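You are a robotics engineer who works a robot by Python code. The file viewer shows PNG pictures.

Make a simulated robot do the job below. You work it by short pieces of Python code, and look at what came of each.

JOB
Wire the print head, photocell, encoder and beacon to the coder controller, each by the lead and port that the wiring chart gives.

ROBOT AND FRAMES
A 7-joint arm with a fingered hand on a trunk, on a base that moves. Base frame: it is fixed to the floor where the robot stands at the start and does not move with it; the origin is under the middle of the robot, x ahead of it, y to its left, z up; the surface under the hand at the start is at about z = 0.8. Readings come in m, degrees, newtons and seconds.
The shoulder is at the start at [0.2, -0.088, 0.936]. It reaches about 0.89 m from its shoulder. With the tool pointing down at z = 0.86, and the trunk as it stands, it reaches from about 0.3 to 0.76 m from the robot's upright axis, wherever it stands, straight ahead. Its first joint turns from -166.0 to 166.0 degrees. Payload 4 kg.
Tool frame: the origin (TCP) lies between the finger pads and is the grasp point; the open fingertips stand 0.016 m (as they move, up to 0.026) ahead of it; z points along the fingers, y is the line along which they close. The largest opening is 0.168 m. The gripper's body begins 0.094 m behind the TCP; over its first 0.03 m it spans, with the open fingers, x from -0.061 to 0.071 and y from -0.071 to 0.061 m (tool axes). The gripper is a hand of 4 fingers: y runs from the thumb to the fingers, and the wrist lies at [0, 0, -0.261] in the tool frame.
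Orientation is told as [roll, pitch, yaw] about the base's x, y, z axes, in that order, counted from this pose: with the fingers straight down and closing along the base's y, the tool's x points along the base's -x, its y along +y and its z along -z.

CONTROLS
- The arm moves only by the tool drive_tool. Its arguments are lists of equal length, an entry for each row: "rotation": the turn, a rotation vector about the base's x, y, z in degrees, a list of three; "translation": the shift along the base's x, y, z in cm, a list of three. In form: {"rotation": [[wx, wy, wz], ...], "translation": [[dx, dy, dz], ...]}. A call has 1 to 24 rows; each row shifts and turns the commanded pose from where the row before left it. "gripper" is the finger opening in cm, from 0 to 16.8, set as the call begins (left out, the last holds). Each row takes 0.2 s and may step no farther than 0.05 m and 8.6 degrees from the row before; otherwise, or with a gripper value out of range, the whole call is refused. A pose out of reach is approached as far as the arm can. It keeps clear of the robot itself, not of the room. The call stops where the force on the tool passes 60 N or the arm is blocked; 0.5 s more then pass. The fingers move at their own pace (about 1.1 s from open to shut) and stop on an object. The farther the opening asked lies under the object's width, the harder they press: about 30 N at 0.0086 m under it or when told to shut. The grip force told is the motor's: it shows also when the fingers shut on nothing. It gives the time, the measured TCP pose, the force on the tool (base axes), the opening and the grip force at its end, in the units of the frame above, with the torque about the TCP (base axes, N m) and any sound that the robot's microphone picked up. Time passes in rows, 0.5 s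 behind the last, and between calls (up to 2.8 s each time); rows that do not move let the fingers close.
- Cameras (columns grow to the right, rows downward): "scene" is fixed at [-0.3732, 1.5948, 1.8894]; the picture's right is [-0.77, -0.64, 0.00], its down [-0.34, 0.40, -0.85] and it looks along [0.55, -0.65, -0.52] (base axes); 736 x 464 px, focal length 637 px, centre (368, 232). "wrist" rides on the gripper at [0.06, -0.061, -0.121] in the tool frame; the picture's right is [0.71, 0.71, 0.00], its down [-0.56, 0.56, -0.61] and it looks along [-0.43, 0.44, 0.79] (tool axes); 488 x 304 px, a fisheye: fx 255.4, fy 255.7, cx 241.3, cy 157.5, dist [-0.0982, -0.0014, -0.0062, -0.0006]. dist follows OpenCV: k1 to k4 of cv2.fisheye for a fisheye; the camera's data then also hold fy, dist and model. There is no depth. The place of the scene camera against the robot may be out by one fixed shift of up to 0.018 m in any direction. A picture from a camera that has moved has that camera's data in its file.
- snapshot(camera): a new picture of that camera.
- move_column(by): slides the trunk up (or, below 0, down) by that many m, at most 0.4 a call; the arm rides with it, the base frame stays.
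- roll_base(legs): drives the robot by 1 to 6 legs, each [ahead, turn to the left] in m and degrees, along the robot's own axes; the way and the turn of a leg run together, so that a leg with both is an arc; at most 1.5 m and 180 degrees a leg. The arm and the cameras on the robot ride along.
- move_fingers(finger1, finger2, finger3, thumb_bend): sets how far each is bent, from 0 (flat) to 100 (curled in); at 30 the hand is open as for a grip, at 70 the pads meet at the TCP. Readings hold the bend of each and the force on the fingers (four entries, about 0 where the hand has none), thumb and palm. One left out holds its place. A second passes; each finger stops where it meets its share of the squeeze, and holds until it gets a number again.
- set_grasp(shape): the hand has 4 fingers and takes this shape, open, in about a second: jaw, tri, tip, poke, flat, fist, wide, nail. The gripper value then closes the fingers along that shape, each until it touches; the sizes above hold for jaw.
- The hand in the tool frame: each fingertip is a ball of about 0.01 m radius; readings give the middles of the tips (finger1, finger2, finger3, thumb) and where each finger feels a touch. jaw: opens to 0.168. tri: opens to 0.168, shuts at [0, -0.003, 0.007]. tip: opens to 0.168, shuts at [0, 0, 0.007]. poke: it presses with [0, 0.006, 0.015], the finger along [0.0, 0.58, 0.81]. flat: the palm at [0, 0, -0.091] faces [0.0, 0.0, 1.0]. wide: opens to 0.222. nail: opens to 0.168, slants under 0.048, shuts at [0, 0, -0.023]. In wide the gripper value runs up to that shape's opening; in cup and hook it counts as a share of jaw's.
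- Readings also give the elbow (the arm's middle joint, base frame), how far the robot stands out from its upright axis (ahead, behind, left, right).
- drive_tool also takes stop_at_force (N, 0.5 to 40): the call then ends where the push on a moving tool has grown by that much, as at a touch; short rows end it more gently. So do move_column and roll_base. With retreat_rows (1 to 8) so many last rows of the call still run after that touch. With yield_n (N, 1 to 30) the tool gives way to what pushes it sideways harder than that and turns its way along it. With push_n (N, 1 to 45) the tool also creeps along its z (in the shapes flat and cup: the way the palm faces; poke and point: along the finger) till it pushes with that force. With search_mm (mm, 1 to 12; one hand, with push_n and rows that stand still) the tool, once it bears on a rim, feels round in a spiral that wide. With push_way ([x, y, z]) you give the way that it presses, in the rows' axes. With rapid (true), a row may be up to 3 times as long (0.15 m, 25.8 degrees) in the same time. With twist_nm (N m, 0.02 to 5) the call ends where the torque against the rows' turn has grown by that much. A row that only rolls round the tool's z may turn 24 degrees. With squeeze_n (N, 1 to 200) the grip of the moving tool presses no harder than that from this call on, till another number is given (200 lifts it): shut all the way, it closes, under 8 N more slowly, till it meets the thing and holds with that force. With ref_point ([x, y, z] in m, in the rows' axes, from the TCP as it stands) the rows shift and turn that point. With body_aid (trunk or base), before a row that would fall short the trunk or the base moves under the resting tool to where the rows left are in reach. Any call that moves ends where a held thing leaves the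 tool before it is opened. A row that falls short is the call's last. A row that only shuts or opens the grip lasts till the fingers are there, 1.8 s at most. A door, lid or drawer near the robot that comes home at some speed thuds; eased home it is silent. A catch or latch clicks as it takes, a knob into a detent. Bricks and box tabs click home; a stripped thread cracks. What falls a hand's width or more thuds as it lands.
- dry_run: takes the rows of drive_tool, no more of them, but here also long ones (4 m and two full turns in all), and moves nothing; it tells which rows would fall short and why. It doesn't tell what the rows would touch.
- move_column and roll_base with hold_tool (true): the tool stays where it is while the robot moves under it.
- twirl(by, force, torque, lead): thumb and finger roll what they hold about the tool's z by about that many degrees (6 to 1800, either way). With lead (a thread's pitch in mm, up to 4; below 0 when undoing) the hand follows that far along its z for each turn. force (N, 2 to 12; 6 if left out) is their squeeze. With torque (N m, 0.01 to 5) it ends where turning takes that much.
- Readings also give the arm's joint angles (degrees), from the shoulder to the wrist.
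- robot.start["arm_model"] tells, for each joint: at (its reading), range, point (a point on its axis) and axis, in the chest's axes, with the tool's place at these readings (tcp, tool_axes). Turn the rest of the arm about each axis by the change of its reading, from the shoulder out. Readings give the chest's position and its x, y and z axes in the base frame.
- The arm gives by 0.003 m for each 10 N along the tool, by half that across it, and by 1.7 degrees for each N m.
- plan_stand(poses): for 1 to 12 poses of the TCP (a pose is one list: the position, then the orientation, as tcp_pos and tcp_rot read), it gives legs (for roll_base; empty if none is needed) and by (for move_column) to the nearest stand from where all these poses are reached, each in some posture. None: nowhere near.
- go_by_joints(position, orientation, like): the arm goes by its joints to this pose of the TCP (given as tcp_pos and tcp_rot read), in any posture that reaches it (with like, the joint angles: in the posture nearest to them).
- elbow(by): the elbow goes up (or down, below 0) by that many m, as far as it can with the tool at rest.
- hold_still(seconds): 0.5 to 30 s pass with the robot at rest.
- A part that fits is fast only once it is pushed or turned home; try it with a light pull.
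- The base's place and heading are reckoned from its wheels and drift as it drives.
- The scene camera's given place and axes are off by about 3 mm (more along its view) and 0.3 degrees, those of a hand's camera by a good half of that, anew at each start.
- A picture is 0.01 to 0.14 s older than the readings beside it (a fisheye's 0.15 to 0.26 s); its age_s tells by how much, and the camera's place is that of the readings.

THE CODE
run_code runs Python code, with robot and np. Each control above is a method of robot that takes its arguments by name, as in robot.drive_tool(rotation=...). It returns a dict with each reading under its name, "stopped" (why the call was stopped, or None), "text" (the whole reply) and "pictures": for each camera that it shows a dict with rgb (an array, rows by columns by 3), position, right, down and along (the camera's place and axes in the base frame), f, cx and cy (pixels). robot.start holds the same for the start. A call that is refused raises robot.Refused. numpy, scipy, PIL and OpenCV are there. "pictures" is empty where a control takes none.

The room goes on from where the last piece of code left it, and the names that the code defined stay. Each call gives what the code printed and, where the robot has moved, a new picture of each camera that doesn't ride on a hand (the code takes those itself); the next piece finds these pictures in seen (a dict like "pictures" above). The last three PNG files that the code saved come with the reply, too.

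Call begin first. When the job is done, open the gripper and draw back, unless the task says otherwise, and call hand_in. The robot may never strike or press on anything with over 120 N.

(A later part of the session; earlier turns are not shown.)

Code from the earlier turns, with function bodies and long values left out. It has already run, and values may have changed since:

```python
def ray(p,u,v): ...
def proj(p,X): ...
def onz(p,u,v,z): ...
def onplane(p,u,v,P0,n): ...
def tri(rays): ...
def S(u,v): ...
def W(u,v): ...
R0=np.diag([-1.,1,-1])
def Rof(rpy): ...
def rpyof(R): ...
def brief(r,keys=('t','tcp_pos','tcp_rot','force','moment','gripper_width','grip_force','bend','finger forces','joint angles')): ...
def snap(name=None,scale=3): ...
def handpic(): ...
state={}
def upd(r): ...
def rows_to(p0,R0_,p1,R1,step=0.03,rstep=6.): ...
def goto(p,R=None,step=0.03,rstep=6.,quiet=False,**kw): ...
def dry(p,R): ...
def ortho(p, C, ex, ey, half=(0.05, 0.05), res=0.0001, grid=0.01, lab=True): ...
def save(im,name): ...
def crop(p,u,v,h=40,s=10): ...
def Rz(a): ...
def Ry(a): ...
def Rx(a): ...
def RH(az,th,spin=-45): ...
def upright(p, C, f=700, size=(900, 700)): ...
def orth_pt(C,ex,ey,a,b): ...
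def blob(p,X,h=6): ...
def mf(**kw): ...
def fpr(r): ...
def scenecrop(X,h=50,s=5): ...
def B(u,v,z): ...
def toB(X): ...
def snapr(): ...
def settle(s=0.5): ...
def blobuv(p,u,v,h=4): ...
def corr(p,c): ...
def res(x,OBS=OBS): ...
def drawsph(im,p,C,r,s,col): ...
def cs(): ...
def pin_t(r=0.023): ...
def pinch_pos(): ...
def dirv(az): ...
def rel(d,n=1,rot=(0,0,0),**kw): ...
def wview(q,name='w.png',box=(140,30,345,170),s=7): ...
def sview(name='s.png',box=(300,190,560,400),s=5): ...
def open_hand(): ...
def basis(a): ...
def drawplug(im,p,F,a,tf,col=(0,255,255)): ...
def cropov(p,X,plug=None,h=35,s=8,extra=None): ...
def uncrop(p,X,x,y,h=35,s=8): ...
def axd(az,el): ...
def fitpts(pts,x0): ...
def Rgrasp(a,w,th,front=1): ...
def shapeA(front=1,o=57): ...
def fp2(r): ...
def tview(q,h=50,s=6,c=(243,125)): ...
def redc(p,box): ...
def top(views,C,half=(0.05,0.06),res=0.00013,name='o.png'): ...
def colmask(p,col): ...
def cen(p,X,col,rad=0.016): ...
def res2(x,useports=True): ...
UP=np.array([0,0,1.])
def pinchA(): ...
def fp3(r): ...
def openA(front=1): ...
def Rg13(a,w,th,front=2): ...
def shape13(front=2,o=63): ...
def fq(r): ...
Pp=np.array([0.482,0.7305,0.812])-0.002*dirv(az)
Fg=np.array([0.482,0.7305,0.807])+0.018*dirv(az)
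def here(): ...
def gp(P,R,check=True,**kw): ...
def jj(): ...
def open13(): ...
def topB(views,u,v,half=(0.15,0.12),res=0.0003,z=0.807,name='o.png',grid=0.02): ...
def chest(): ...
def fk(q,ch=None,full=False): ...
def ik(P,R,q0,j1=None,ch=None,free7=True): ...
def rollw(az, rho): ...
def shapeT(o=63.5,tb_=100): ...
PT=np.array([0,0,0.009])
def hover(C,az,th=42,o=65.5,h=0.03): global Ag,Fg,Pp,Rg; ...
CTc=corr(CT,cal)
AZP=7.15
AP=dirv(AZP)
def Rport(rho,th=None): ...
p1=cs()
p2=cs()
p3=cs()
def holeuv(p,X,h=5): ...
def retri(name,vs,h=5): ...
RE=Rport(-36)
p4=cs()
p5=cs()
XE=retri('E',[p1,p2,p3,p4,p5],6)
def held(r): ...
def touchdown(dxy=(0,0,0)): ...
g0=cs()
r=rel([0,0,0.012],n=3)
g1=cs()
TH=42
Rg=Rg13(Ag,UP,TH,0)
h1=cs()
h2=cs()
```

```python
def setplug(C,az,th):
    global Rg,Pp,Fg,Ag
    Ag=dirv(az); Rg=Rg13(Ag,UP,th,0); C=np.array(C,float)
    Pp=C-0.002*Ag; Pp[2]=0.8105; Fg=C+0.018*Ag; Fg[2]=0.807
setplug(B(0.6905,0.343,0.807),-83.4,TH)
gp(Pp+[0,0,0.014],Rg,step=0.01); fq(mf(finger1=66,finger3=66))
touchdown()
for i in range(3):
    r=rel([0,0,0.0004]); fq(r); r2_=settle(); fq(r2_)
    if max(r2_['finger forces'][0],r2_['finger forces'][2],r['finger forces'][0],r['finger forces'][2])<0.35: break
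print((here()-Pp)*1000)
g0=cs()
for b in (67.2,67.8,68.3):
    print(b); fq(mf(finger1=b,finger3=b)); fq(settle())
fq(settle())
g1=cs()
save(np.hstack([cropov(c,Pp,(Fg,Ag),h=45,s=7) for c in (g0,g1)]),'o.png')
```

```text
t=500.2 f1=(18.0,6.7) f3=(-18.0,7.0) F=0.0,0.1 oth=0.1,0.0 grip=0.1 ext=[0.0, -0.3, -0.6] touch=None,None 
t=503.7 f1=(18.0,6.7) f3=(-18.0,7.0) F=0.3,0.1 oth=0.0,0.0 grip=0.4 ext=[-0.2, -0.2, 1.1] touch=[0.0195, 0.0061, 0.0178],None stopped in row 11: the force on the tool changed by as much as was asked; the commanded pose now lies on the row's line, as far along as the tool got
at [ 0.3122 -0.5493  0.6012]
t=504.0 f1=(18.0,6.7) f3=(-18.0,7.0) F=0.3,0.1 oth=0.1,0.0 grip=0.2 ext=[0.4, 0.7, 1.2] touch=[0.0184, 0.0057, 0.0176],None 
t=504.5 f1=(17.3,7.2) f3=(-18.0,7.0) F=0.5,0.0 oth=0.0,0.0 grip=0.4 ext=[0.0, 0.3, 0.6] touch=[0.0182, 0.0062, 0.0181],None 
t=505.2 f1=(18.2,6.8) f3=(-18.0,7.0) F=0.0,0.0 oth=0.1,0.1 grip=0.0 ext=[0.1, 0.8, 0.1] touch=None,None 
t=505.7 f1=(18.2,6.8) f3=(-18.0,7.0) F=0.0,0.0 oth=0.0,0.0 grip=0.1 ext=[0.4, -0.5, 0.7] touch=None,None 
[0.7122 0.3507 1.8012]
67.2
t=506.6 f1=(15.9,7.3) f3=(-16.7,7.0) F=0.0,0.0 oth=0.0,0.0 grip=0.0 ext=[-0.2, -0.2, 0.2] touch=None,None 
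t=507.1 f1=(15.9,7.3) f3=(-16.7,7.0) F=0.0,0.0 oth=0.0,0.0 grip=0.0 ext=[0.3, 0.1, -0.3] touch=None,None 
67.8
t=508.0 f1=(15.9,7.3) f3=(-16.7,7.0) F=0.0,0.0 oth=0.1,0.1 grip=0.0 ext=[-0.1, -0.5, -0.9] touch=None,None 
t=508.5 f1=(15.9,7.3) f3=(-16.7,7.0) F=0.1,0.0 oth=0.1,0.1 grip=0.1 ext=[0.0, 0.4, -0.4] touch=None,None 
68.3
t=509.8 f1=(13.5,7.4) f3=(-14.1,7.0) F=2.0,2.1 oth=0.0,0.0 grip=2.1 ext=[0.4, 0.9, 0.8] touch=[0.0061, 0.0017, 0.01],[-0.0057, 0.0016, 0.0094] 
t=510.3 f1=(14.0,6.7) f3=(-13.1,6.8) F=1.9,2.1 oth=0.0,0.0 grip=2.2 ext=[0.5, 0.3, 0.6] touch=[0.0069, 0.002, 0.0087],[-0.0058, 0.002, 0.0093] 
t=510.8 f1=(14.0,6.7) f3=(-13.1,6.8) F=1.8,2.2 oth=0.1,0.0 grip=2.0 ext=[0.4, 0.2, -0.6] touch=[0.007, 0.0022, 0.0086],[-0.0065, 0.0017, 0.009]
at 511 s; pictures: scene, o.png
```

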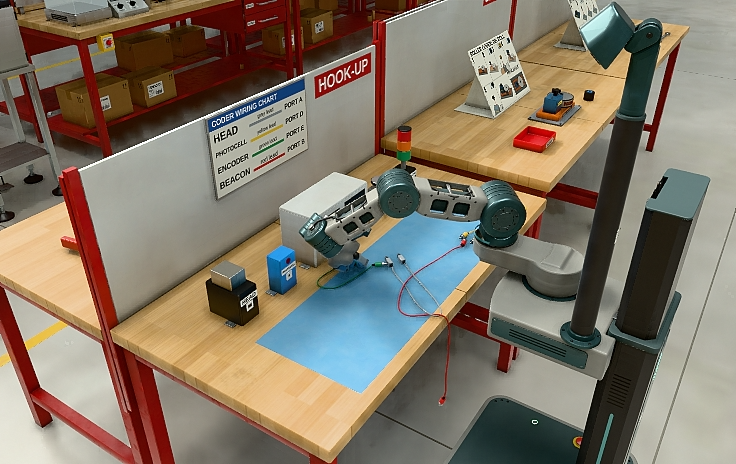

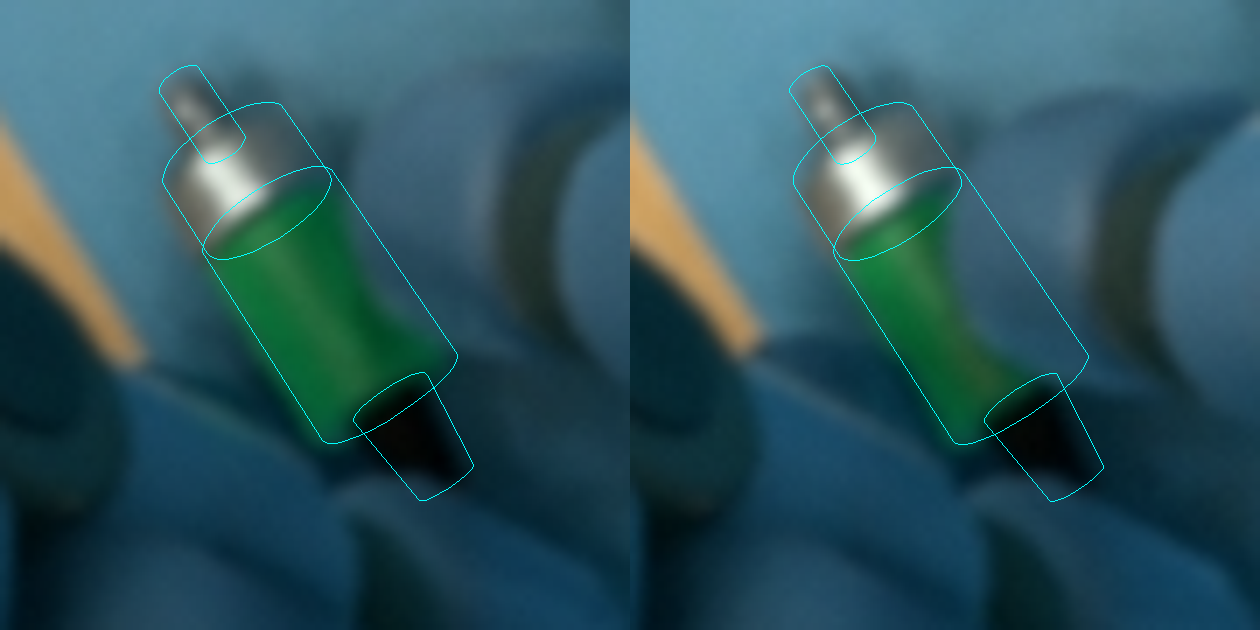

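```python
def inhand(q,fwd=0.020,off=0.004,pitch=0,yaw=0):
    R=q['tR']; t=np.radians(TH); a=R@[0,-np.cos(t),np.sin(t)]; w=R@[0,-np.sin(t),-np.cos(t)]; l=np.cross(w,a)
    a2=a+np.tan(np.radians(pitch))*w+np.tan(np.radians(yaw))*l; a2/=np.linalg.norm(a2)
    return q['tp']+R@PT-off*w+fwd*a2,a2
RE=Rport(-36); WV=rollw(AZP,-36)
r=rel([0,0,0.012],n=3); fq(r); g1=cs()
assert held(r)
r=gp(B(0.68,0.30,0.85),Rg13(dirv(-40),rollw(-40,-15),TH,0),step=0.02); fq(r); assert held(r)
r=gp(XE-0.055*AP+0.004*WV,RE,step=0.02); fq(r); jj(); assert held(r)
g2=cs()
r=gp(XE-0.0365*AP+0.004*WV,RE,step=0.01,stop_at_force=2); fq(r); g3=cs()
save(np.hstack([cropov(c,inhand(c)[0],inhand(c),h=45,s=7,extra=[XE]) for c in (g1,g2,g3)]),'o.png')
```

```text
t=511.7 f1=(14.0,6.7) f3=(-13.1,6.8) F=1.8,1.8 oth=0.0,0.0 grip=2.2 ext=[0.0, -0.9, -0.3] touch=[0.0065, 0.0016, 0.0086],[-0.006, 0.0022, 0.0087] 
t=513.7 f1=(14.0,6.7) f3=(-13.1,6.8) F=1.6,1.8 oth=0.1,0.0 grip=1.5 ext=[0.3, -0.2, -0.9] touch=[0.0064, 0.0013, 0.009],[-0.0061, 0.0016, 0.0093] 
t=515.9 f1=(14.0,6.7) f3=(-13.1,6.8) F=1.6,1.5 oth=0.0,0.1 grip=1.6 ext=[0.6, -0.1, -0.5] touch=[0.0057, 0.0021, 0.009],[-0.0042, 0.0032, 0.0093] 
J [81.3, -67.8, 49.2, 100.5, -36.0, -9.7, -172.4] elbow [0.3593, 0.1067, 1.2316] pinchB [0.7248 0.1848 0.8528]
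t=517.3 f1=(14.0,6.7) f3=(-13.1,6.8) F=1.6,1.5 oth=0.0,0.0 grip=1.4 ext=[0.2, 0.6, -0.6] touch=[0.0057, 0.002, 0.008],[-0.0049, 0.0024, 0.01]
at 517 s; pictures: scene, o.png
```

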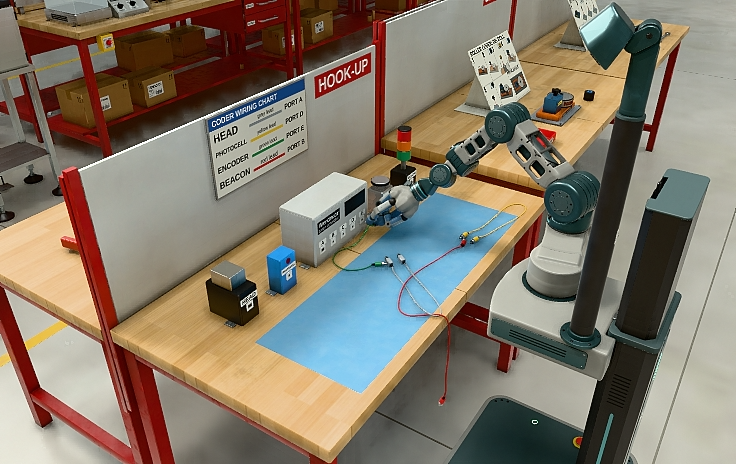

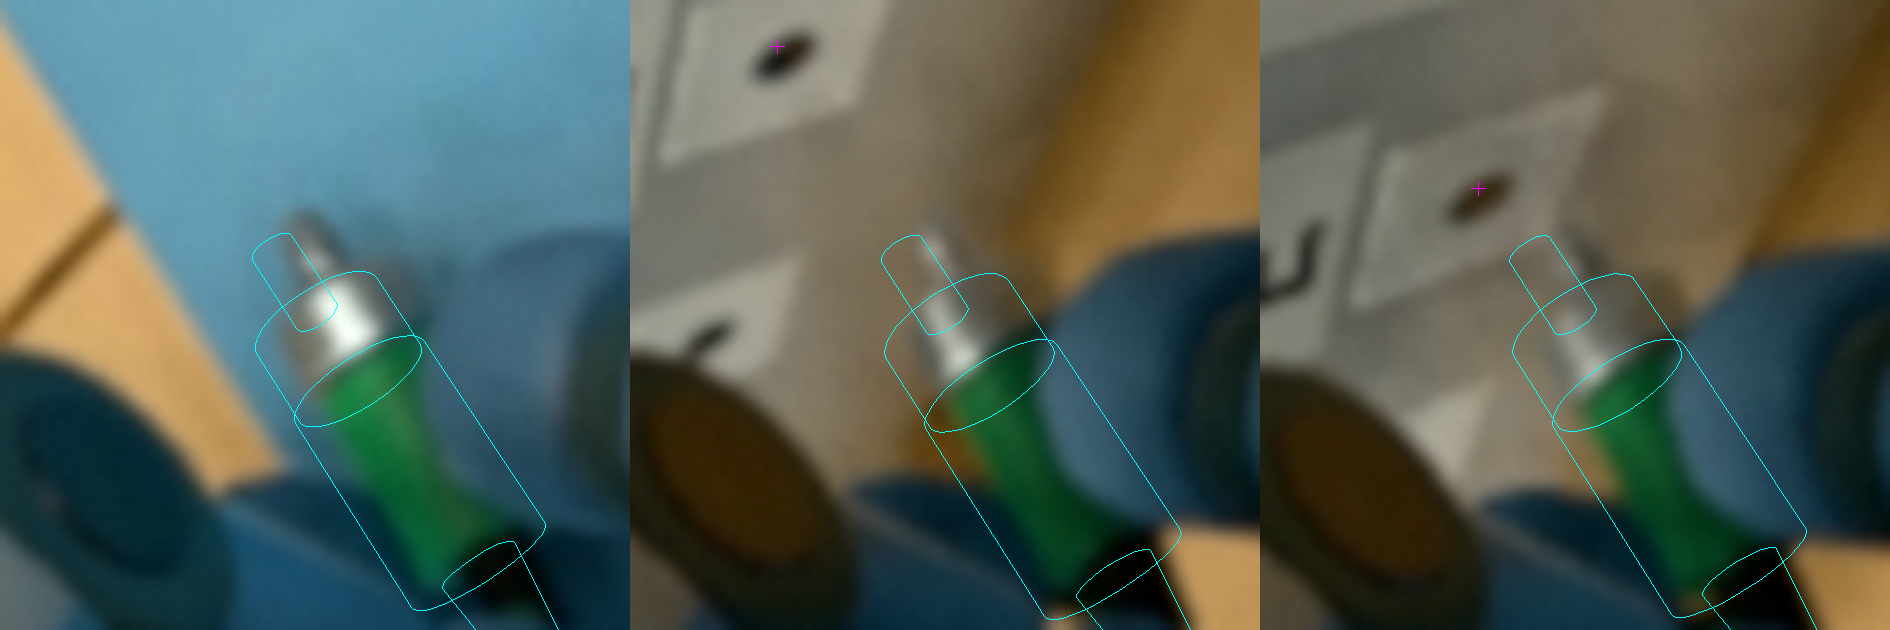

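```python
def toolcam(q):
    c=dict(CTc); c['rgb']=q['rgb']; return c
def inh(fwd=0.020,off=0.004,pitch=0,yaw=0,lat=0):
    t=np.radians(TH); a=np.array([0,-np.cos(t),np.sin(t)]); w=np.array([0,-np.sin(t),-np.cos(t)]); l=np.cross(w,a)
    a2=a+np.tan(np.radians(pitch))*w+np.tan(np.radians(yaw))*l; a2/=np.linalg.norm(a2)
    return PT-off*w+lat*l+fwd*a2,a2
def hv(q,m=None,h=36,s=9,extra=None):
    c=toolcam(q); return cropov(c,inh(0.014)[0],m,h=h,s=s,extra=extra)
save(np.vstack([np.hstack([hv(c,inh()) for c in (g0,g1,g3)]),np.hstack([hv(c) for c in (g0,g1,g3)])]),'o.png')
for kw in [dict(),dict(off=0.005),dict(lat=0.001),dict(pitch=-5),dict(yaw=5)]:
    F,a=inh(**kw); print(kw,proj(CTc,F+0.0085*a),proj(CTc,F-0.0285*a))
print(robot.snapshot(camera='wrist')['text'])
```

```text
{} [219.9034 101.5649] [249.7606 147.2793]
{'off': 0.005} [220.7235 101.7153] [250.4785 147.2019]
{'lat': 0.001} [218.8811 102.5282] [248.5924 148.205 ]
{'pitch': -5} [222.0059 102.0574] [249.1956 147.294 ]
{'yaw': 5} [217.4529 104.0742] [250.6018 146.5476]
taken
at 517 s; pictures: o.png
```

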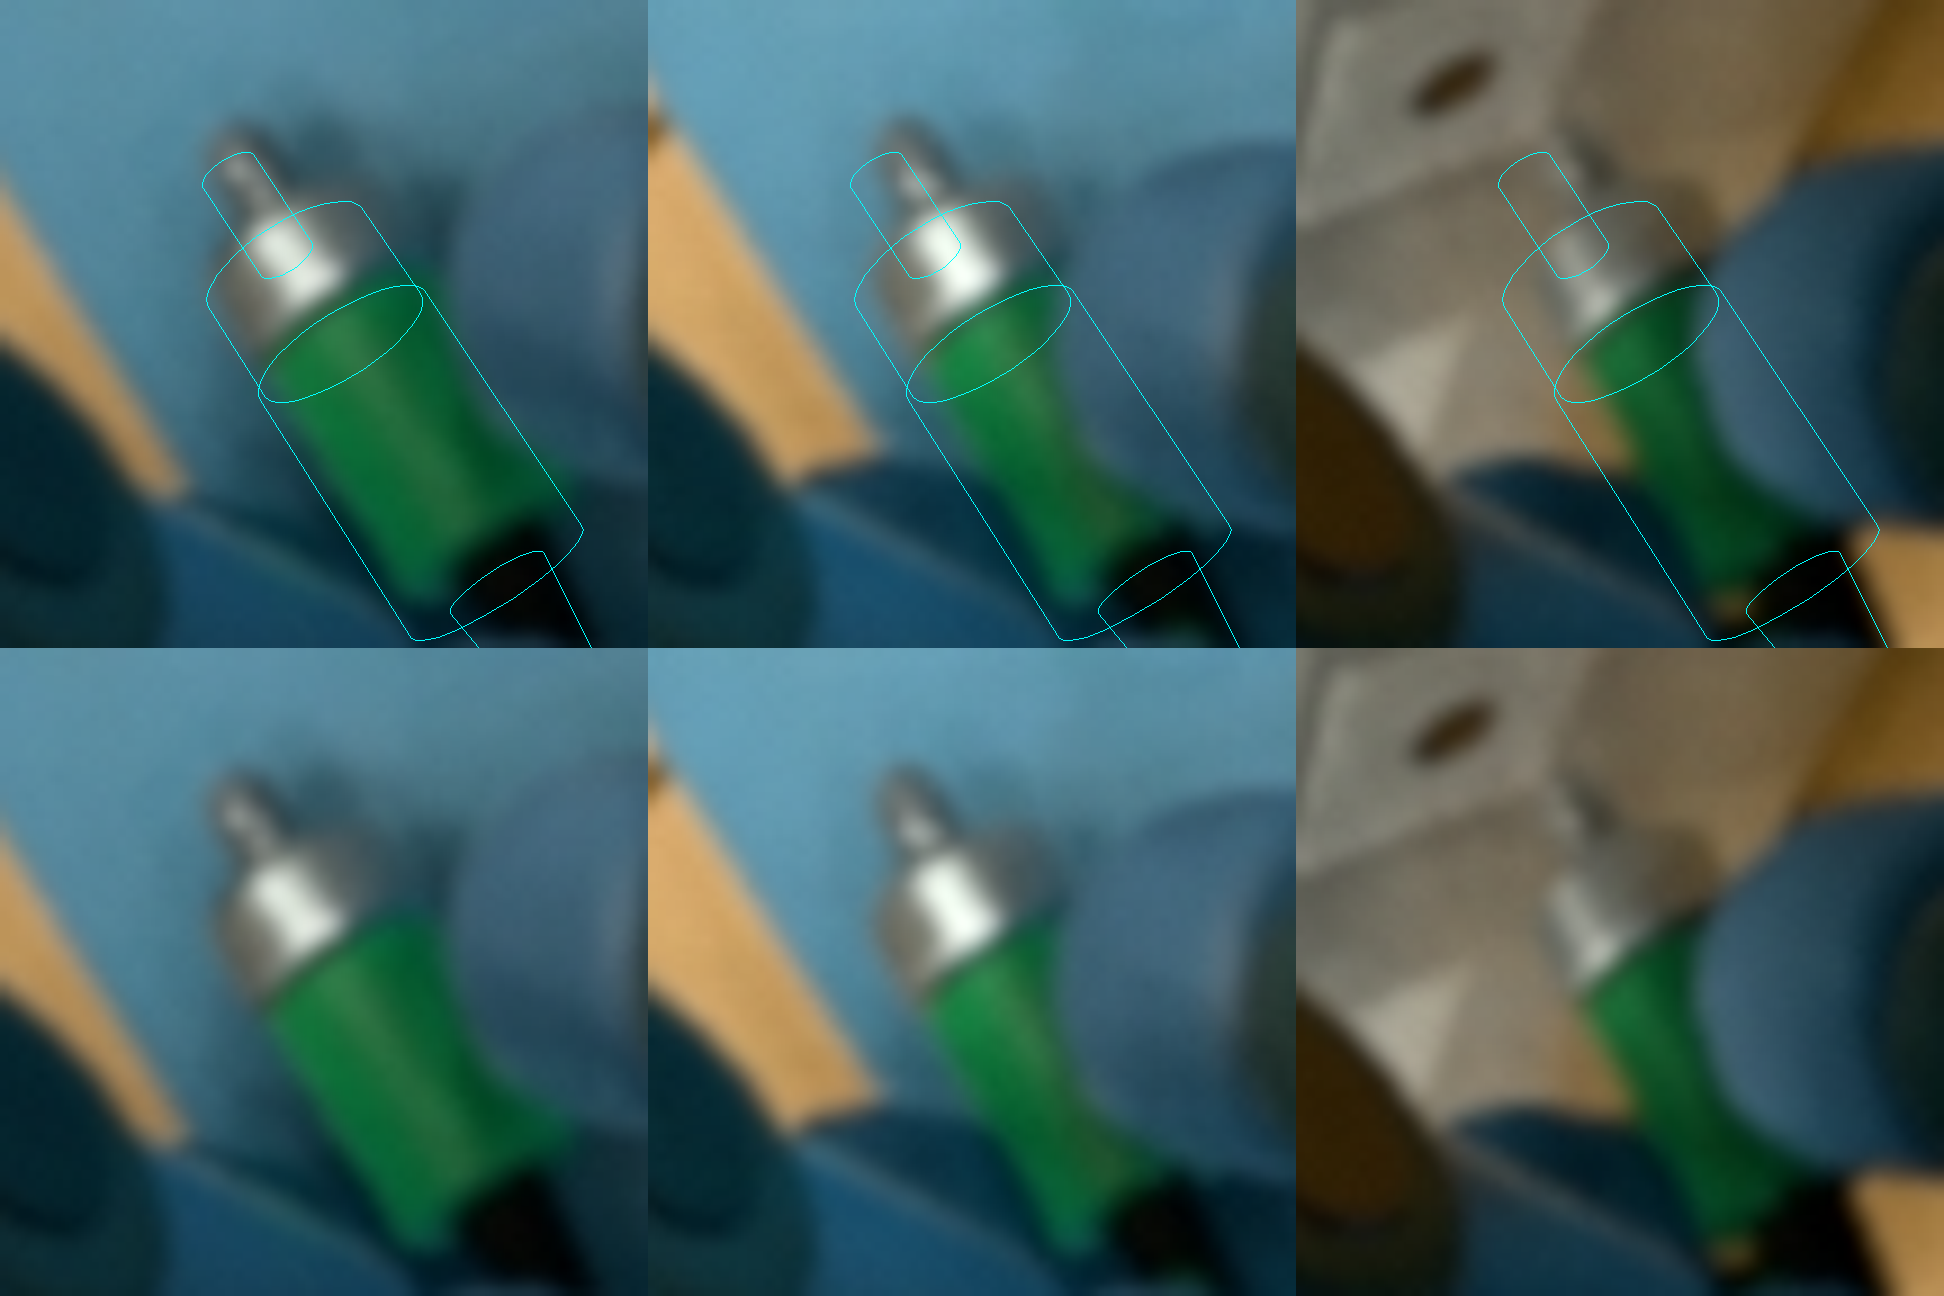

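```python
def tipworld(m,s=0.0085): return state['p']+state['R']@(m[0]+s*m[1])
r=mf(finger1=69.3,finger3=69.3); fq(r)
m=inh(fwd=0.022,off=0.0056,pitch=-4,yaw=-2)
d=XE-0.005*AP-tipworld(m); print(d*1000)
r=rel(d,n=2,stop_at_force=2); fq(r); g4=cs()
def hv2(q,m,X):
    c=toolcam(q); F,a=m
    return cropov(c,inh(0.02)[0],m,h=36,s=11,extra=[F+a*s for s in (0.0085,0.0135)])
save(np.hstack([hv2(g4,m,XE),cropov(toolcam(g4),inh(0.02)[0],None,h=36,s=11)]),'o.png')
```

```text
t=518.3 f1=(10.5,6.3) f3=(-10.6,7.3) F=0.0,0.0 oth=0.1,0.0 grip=0.0 ext=[0.3, 0.4, 1.0] touch=None,None 
[ 2.1394 -0.8582  4.0367]
t=519.4 f1=(10.5,6.3) f3=(-10.6,7.3) F=0.0,0.0 oth=0.0,0.0 grip=0.0 ext=[1.2, 0.1, 0.5] touch=None,None
at 519 s; pictures: scene, o.png
```

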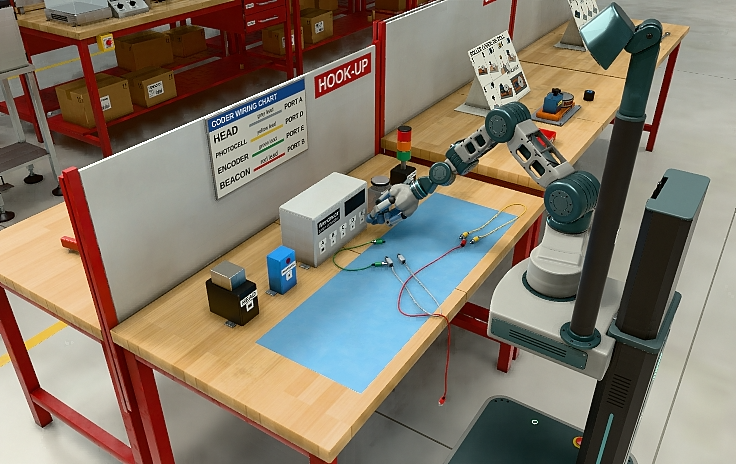

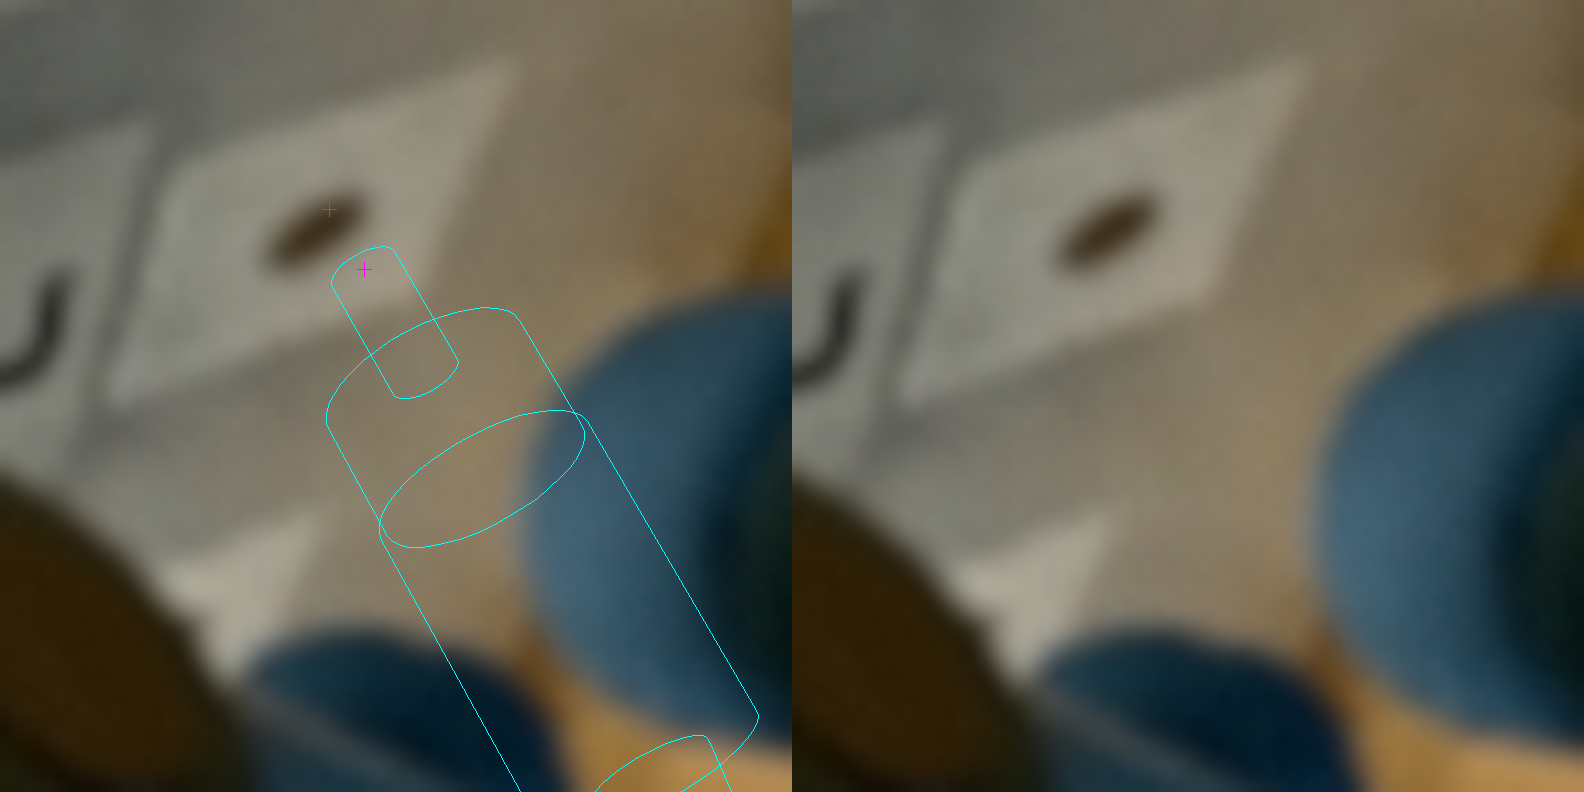

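```python
gp(B(0.68,0.19,0.90),RE); mf(finger1=55,finger3=55)
gp(B(0.68,0.23,0.90),Rg13(dirv(-40),UP,20,0)); settle(); n1=cs(); jj()
gp(B(0.66,0.26,0.90),Rg13(dirv(-80),UP,10,0)); settle(); n2=cs(); jj()
topB((n1,n2),0.67,0.25,half=(0.12,0.11),res=0.00028)
sview('s.png',box=(300,200,450,320),s=8);
```

```text
J [48.2, -73.3, 28.9, 100.1, 25.7, 41.1, -126.8] elbow [0.3538, 0.266, 1.3015] pinchB [0.6792 0.2294 0.8985]
J [46.1, -68.3, 34.9, 87.0, 18.3, 60.3, -87.0] elbow [0.3842, 0.2714, 1.2842] pinchB [0.6602 0.2585 0.901 ]
at 527 s; pictures: scene, o.png, s.png
```

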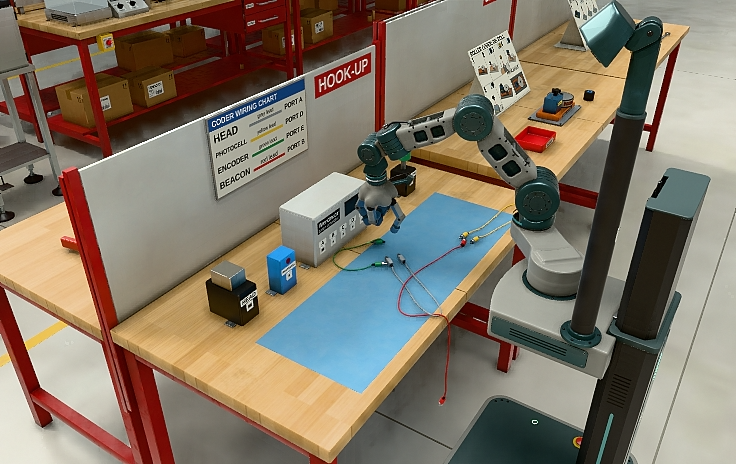

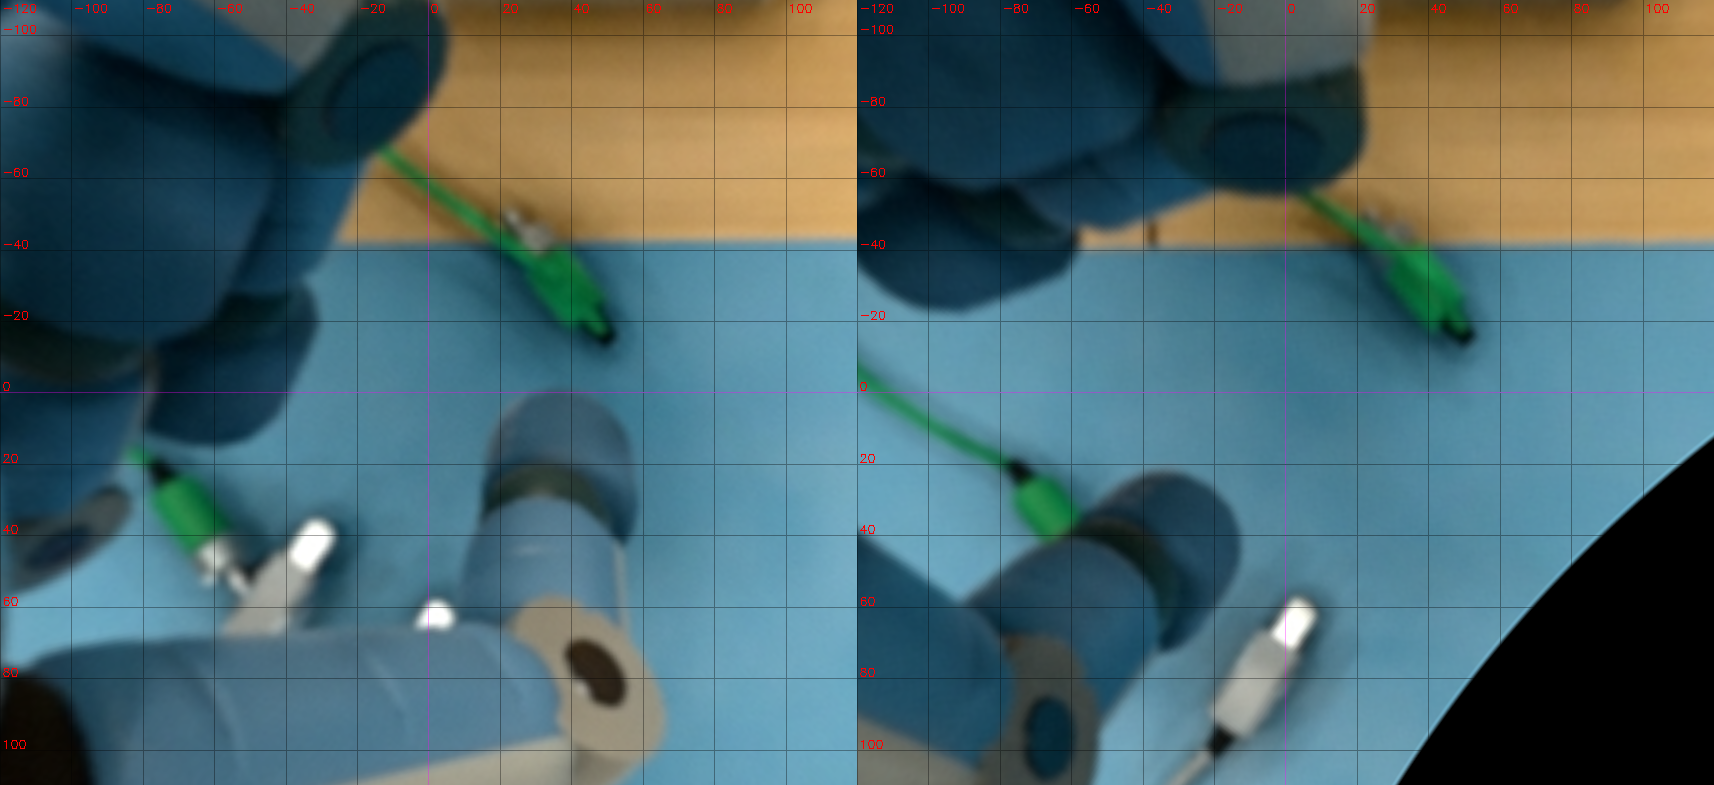

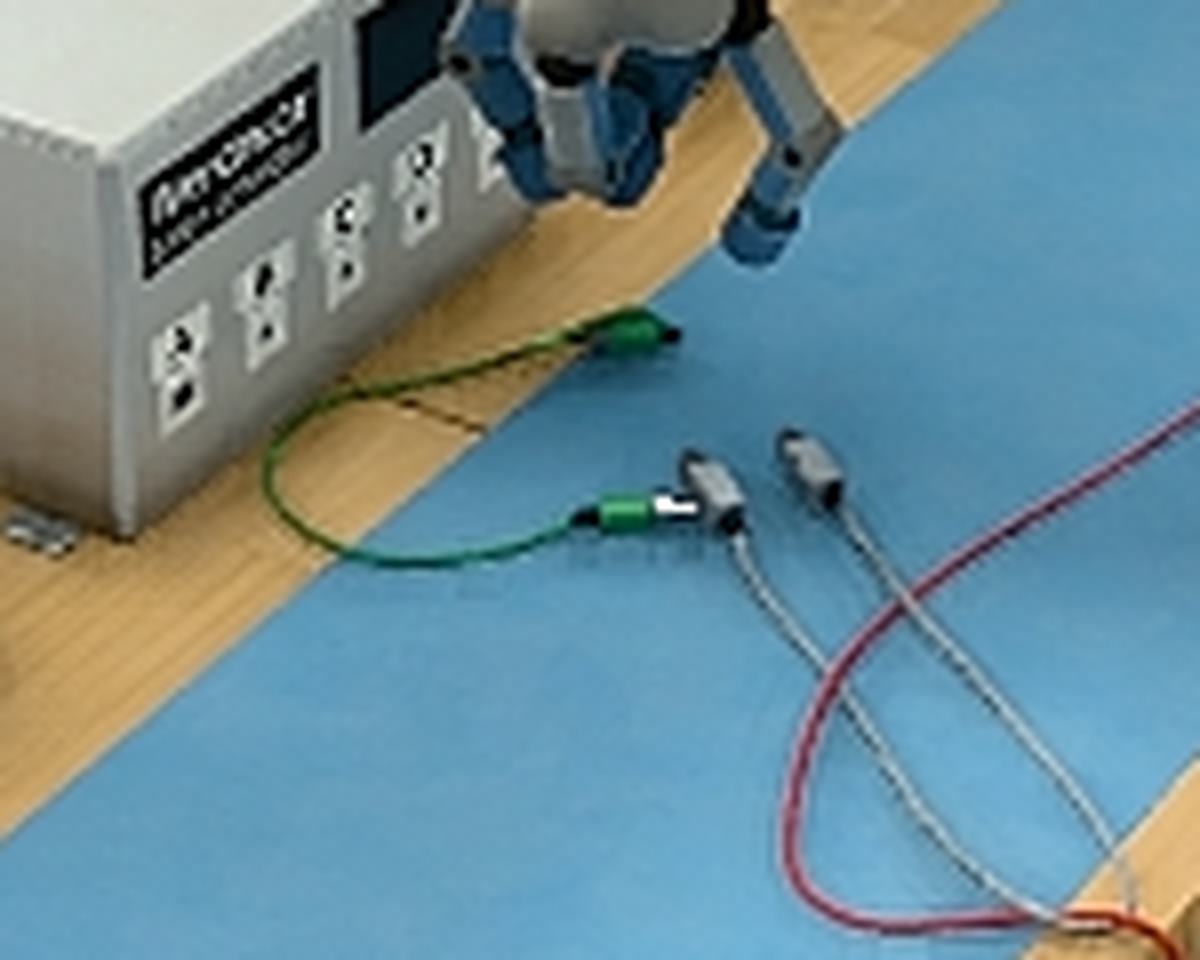

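```python
vs=[]
for yaw,u,v in ((63,0.60,0.262),(-46,0.615,0.30),(-117,0.60,0.27)):
    gp(B(u,v,0.87),Rz(yaw)@R0,rstep=8); settle(); vs.append(cs())
topB(vs,0.61,0.285,half=(0.06,0.06),res=0.0002,z=0.814,grid=0.01)
topB(vs,0.635,0.318,half=(0.03,0.03),res=0.0001,z=0.807,grid=0.01,name='o2.png')
```

```text
at 536 s; pictures: scene, o.png, o2.png
```

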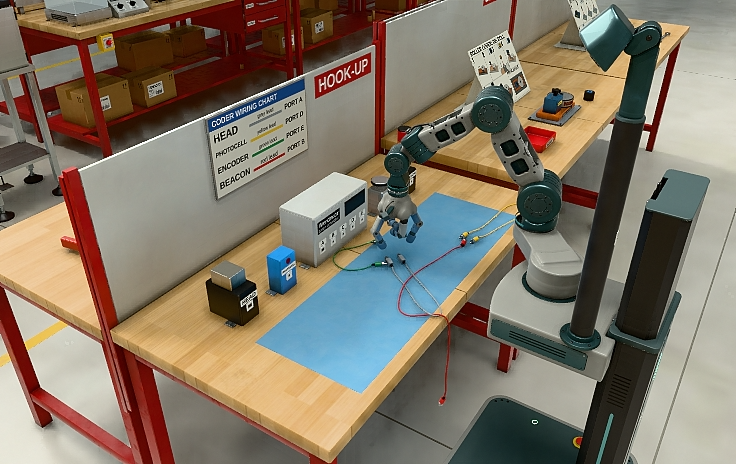

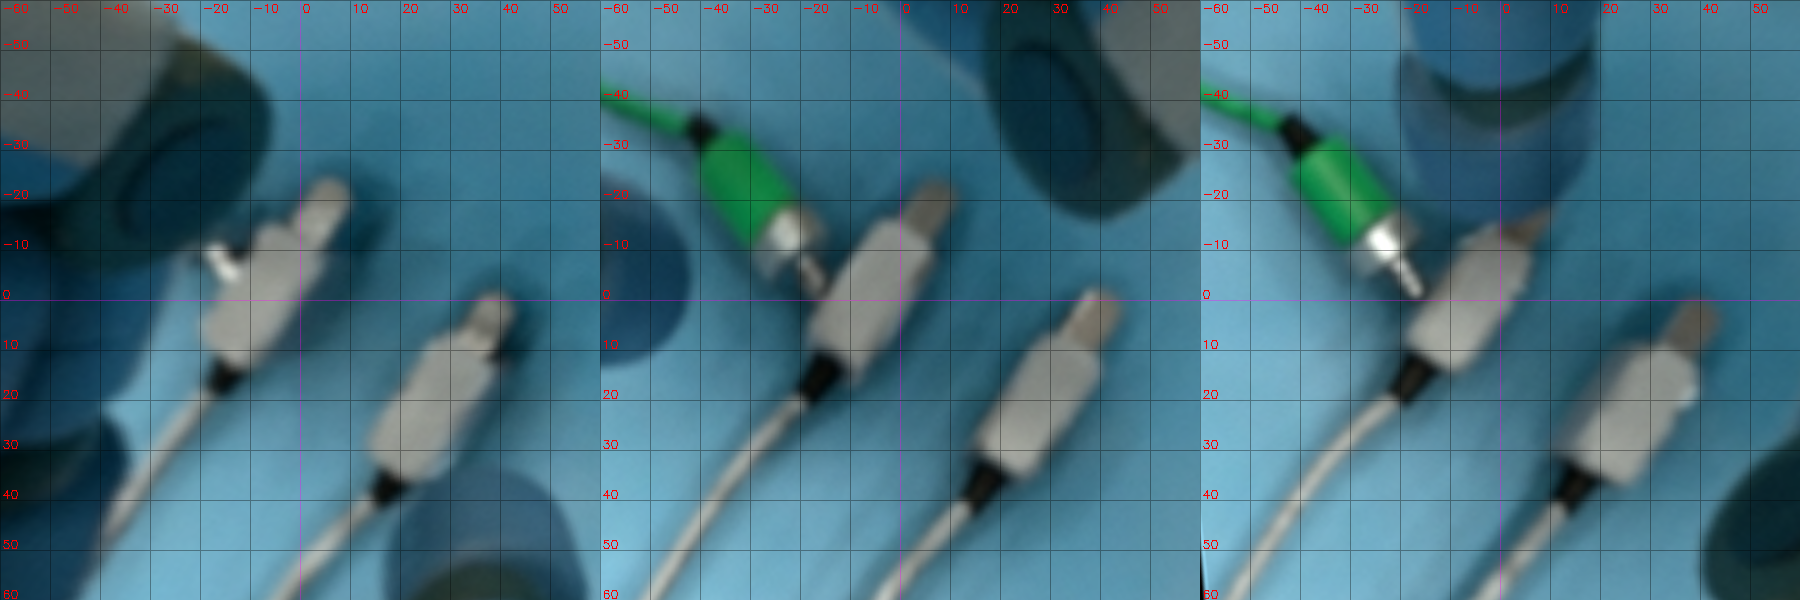

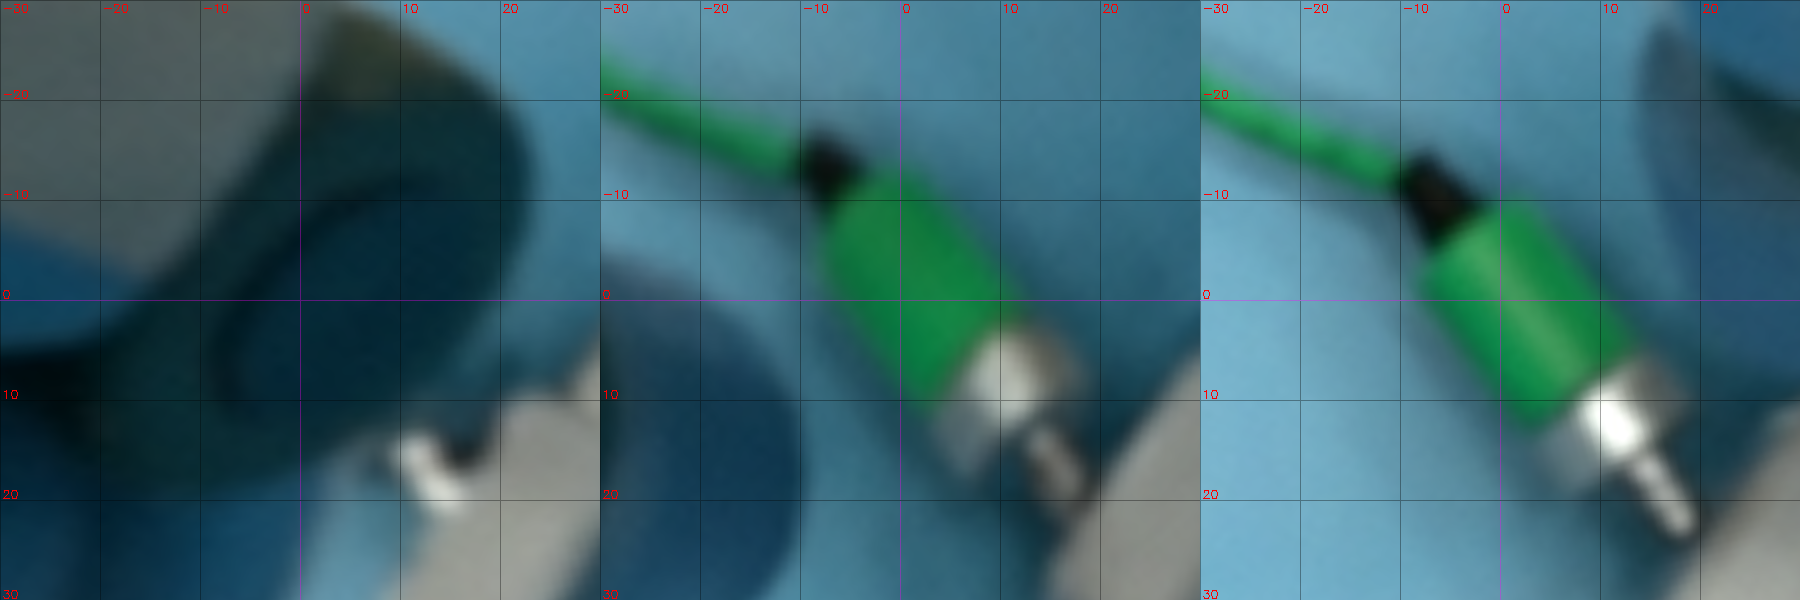

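```python
PED=B(0.588,0.258,0.815); PAZ=-22.9
setplug(B(0.635,0.3157,0.807),-136.8,0); Pp[2]=0.8095
gp(Pp+[0,0,0.05],Rg,rstep=8); mf(finger1=65.5,finger3=65.5)
gp(Pp+[0,0,0.016],Rg,step=0.01,stop_at_force=2); settle(); h1=cs(); jj()
def land():
    touchdown()
    for i in range(3):
        r=rel([0,0,0.0004]); r2_=settle(); fq(r2_)
        if max(r2_['finger forces'][0],r2_['finger forces'][2],r['finger forces'][0],r['finger forces'][2])<0.3: break
    print('landed',(here()-Pp)*1000)
land(); g0=cs()
save(np.hstack([cropov(c,Pp,(Fg,Ag),h=45,s=7) for c in (h1,g0)]),'o.png')
```

```text
J [46.7, -68.7, 38.9, 95.2, 0.1, 45.7, -14.7] elbow [0.3919, 0.2763, 1.2685] pinchB [0.6377 0.319  0.826 ]
t=544.9 f1=(20.3,6.5) f3=(-19.8,6.6) F=0.0,0.0 oth=0.0,0.1 grip=0.1 ext=[0.4, 0.8, -0.6] touch=None,None 
at [-0.1196 -2.0634 -0.7999]
t=545.7 f1=(20.3,6.5) f3=(-19.8,6.6) F=0.1,0.1 oth=0.0,0.0 grip=0.1 ext=[0.2, 0.3, 0.3] touch=None,None 
landed [-0.2196 -2.0634 -0.5999]
at 546 s; pictures: scene, o.png
```

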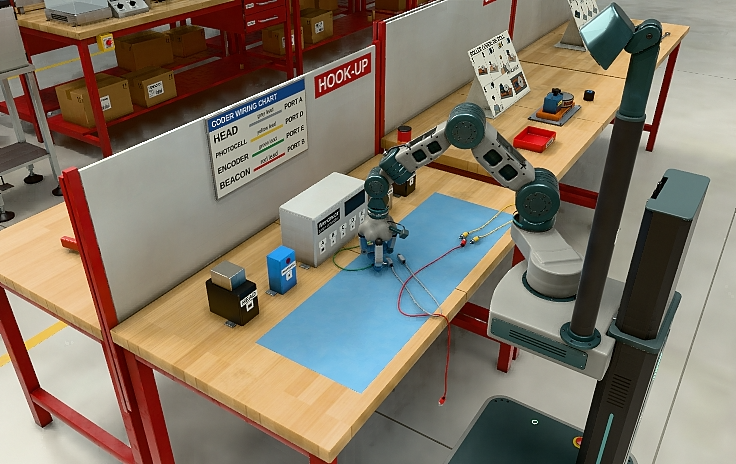

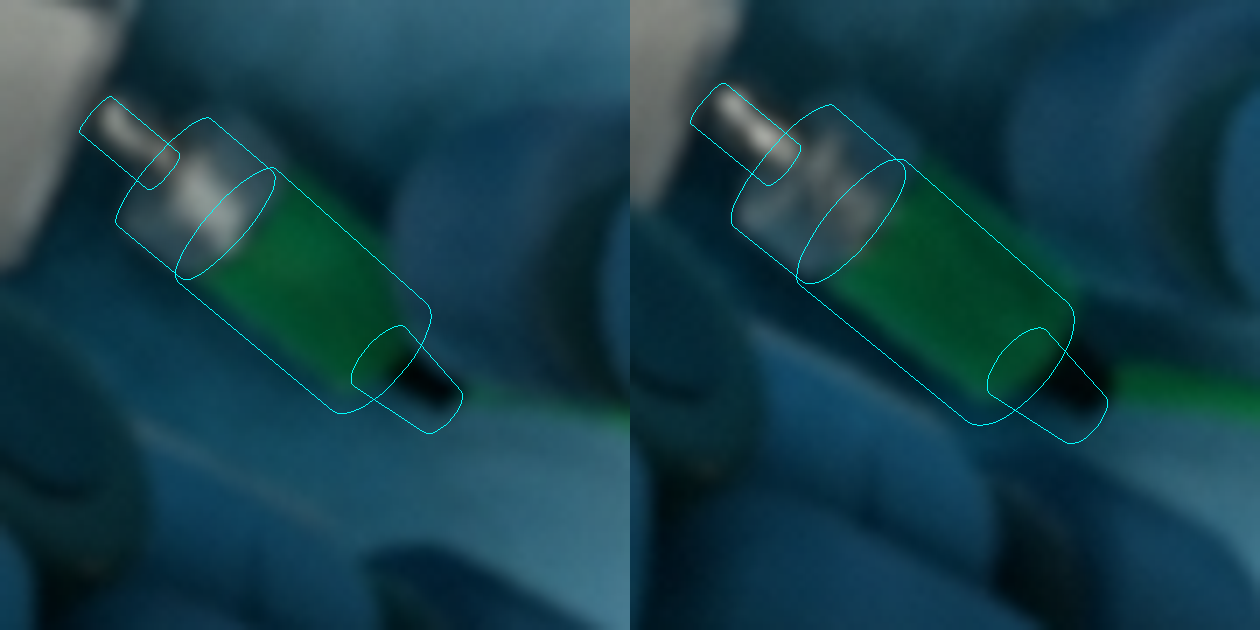

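```python
rel([0,0.0018,0.0005])
def land2(maxd=0.006):
    r=rel([0,0,-maxd],n=int(maxd/0.0006),stop_at_force=1.6); fq(r)
    for i in range(3):
        r=rel([0,0,0.0004]); r2_=settle(); fq(r2_)
        if max(r2_['finger forces'][0],r2_['finger forces'][2],r['finger forces'][0],r['finger forces'][2])<0.3: break
    print('landed',(here()-Pp)*1000)
land2()
g0=cs()
for b in (67.2,68.3):
    print(b); fq(mf(finger1=b,finger3=b)); fq(settle())
g1=cs()
r=rel([0,0,0.004],n=2); fq(r); g2=cs()
save(np.hstack([cropov(toolcam(c),PT,None,h=45,s=7) for c in (g0,g1,g2)]),'o.png')
```

```text
t=547.5 f1=(20.3,6.5) f3=(-19.2,6.6) F=0.5,0.1 oth=0.0,0.0 grip=0.5 ext=[0.1, 0.7, 0.5] touch=[0.0207, -0.0025, 0.0185],None stopped in row 4: the force on the tool changed by as much as was asked; the commanded pose now lies on the row's line, as far along as the tool got
t=548.4 f1=(20.3,6.5) f3=(-20.1,7.6) F=0.7,0.0 oth=0.0,0.0 grip=0.2 ext=[0.5, -0.2, 0.2] touch=[0.0213, -0.002, 0.0178],None 
t=549.5 f1=(18.9,6.4) f3=(-20.1,7.6) F=0.0,0.1 oth=0.0,0.0 grip=0.0 ext=[0.0, -0.3, 0.3] touch=None,None 
landed [-0.4196  1.4366  0.9001]
67.2
t=550.4 f1=(16.1,6.1) f3=(-15.6,7.5) F=0.0,0.0 oth=0.0,0.0 grip=0.1 ext=[0.0, -0.4, 0.3] touch=None,None 
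t=550.9 f1=(16.1,6.1) f3=(-15.6,7.5) F=0.0,0.0 oth=0.1,0.0 grip=0.2 ext=[0.8, 0.3, -0.6] touch=None,None 
68.3
t=552.0 f1=(13.1,8.2) f3=(-14.5,6.7) F=3.2,2.4 oth=0.0,0.0 grip=2.6 ext=[-0.4, -0.5, 1.1] touch=[0.0072, 0.0004, 0.0108],[-0.0074, -0.0002, 0.01] 
t=552.7 f1=(13.9,7.1) f3=(-14.5,6.7) F=3.0,2.8 oth=0.1,0.0 grip=3.1 ext=[-0.4, 1.3, 0.4] touch=[0.0068, 0.0004, 0.01],[-0.0067, -0.0003, 0.0097] 
t=553.7 f1=(13.9,7.1) f3=(-14.5,6.7) F=2.5,2.4 oth=0.1,0.1 grip=2.7 ext=[0.0, -0.2, -0.9] touch=[0.0072, -0.001, 0.0094],[-0.0067, 0.0001, 0.0095]
at 554 s; pictures: scene, o.png
```

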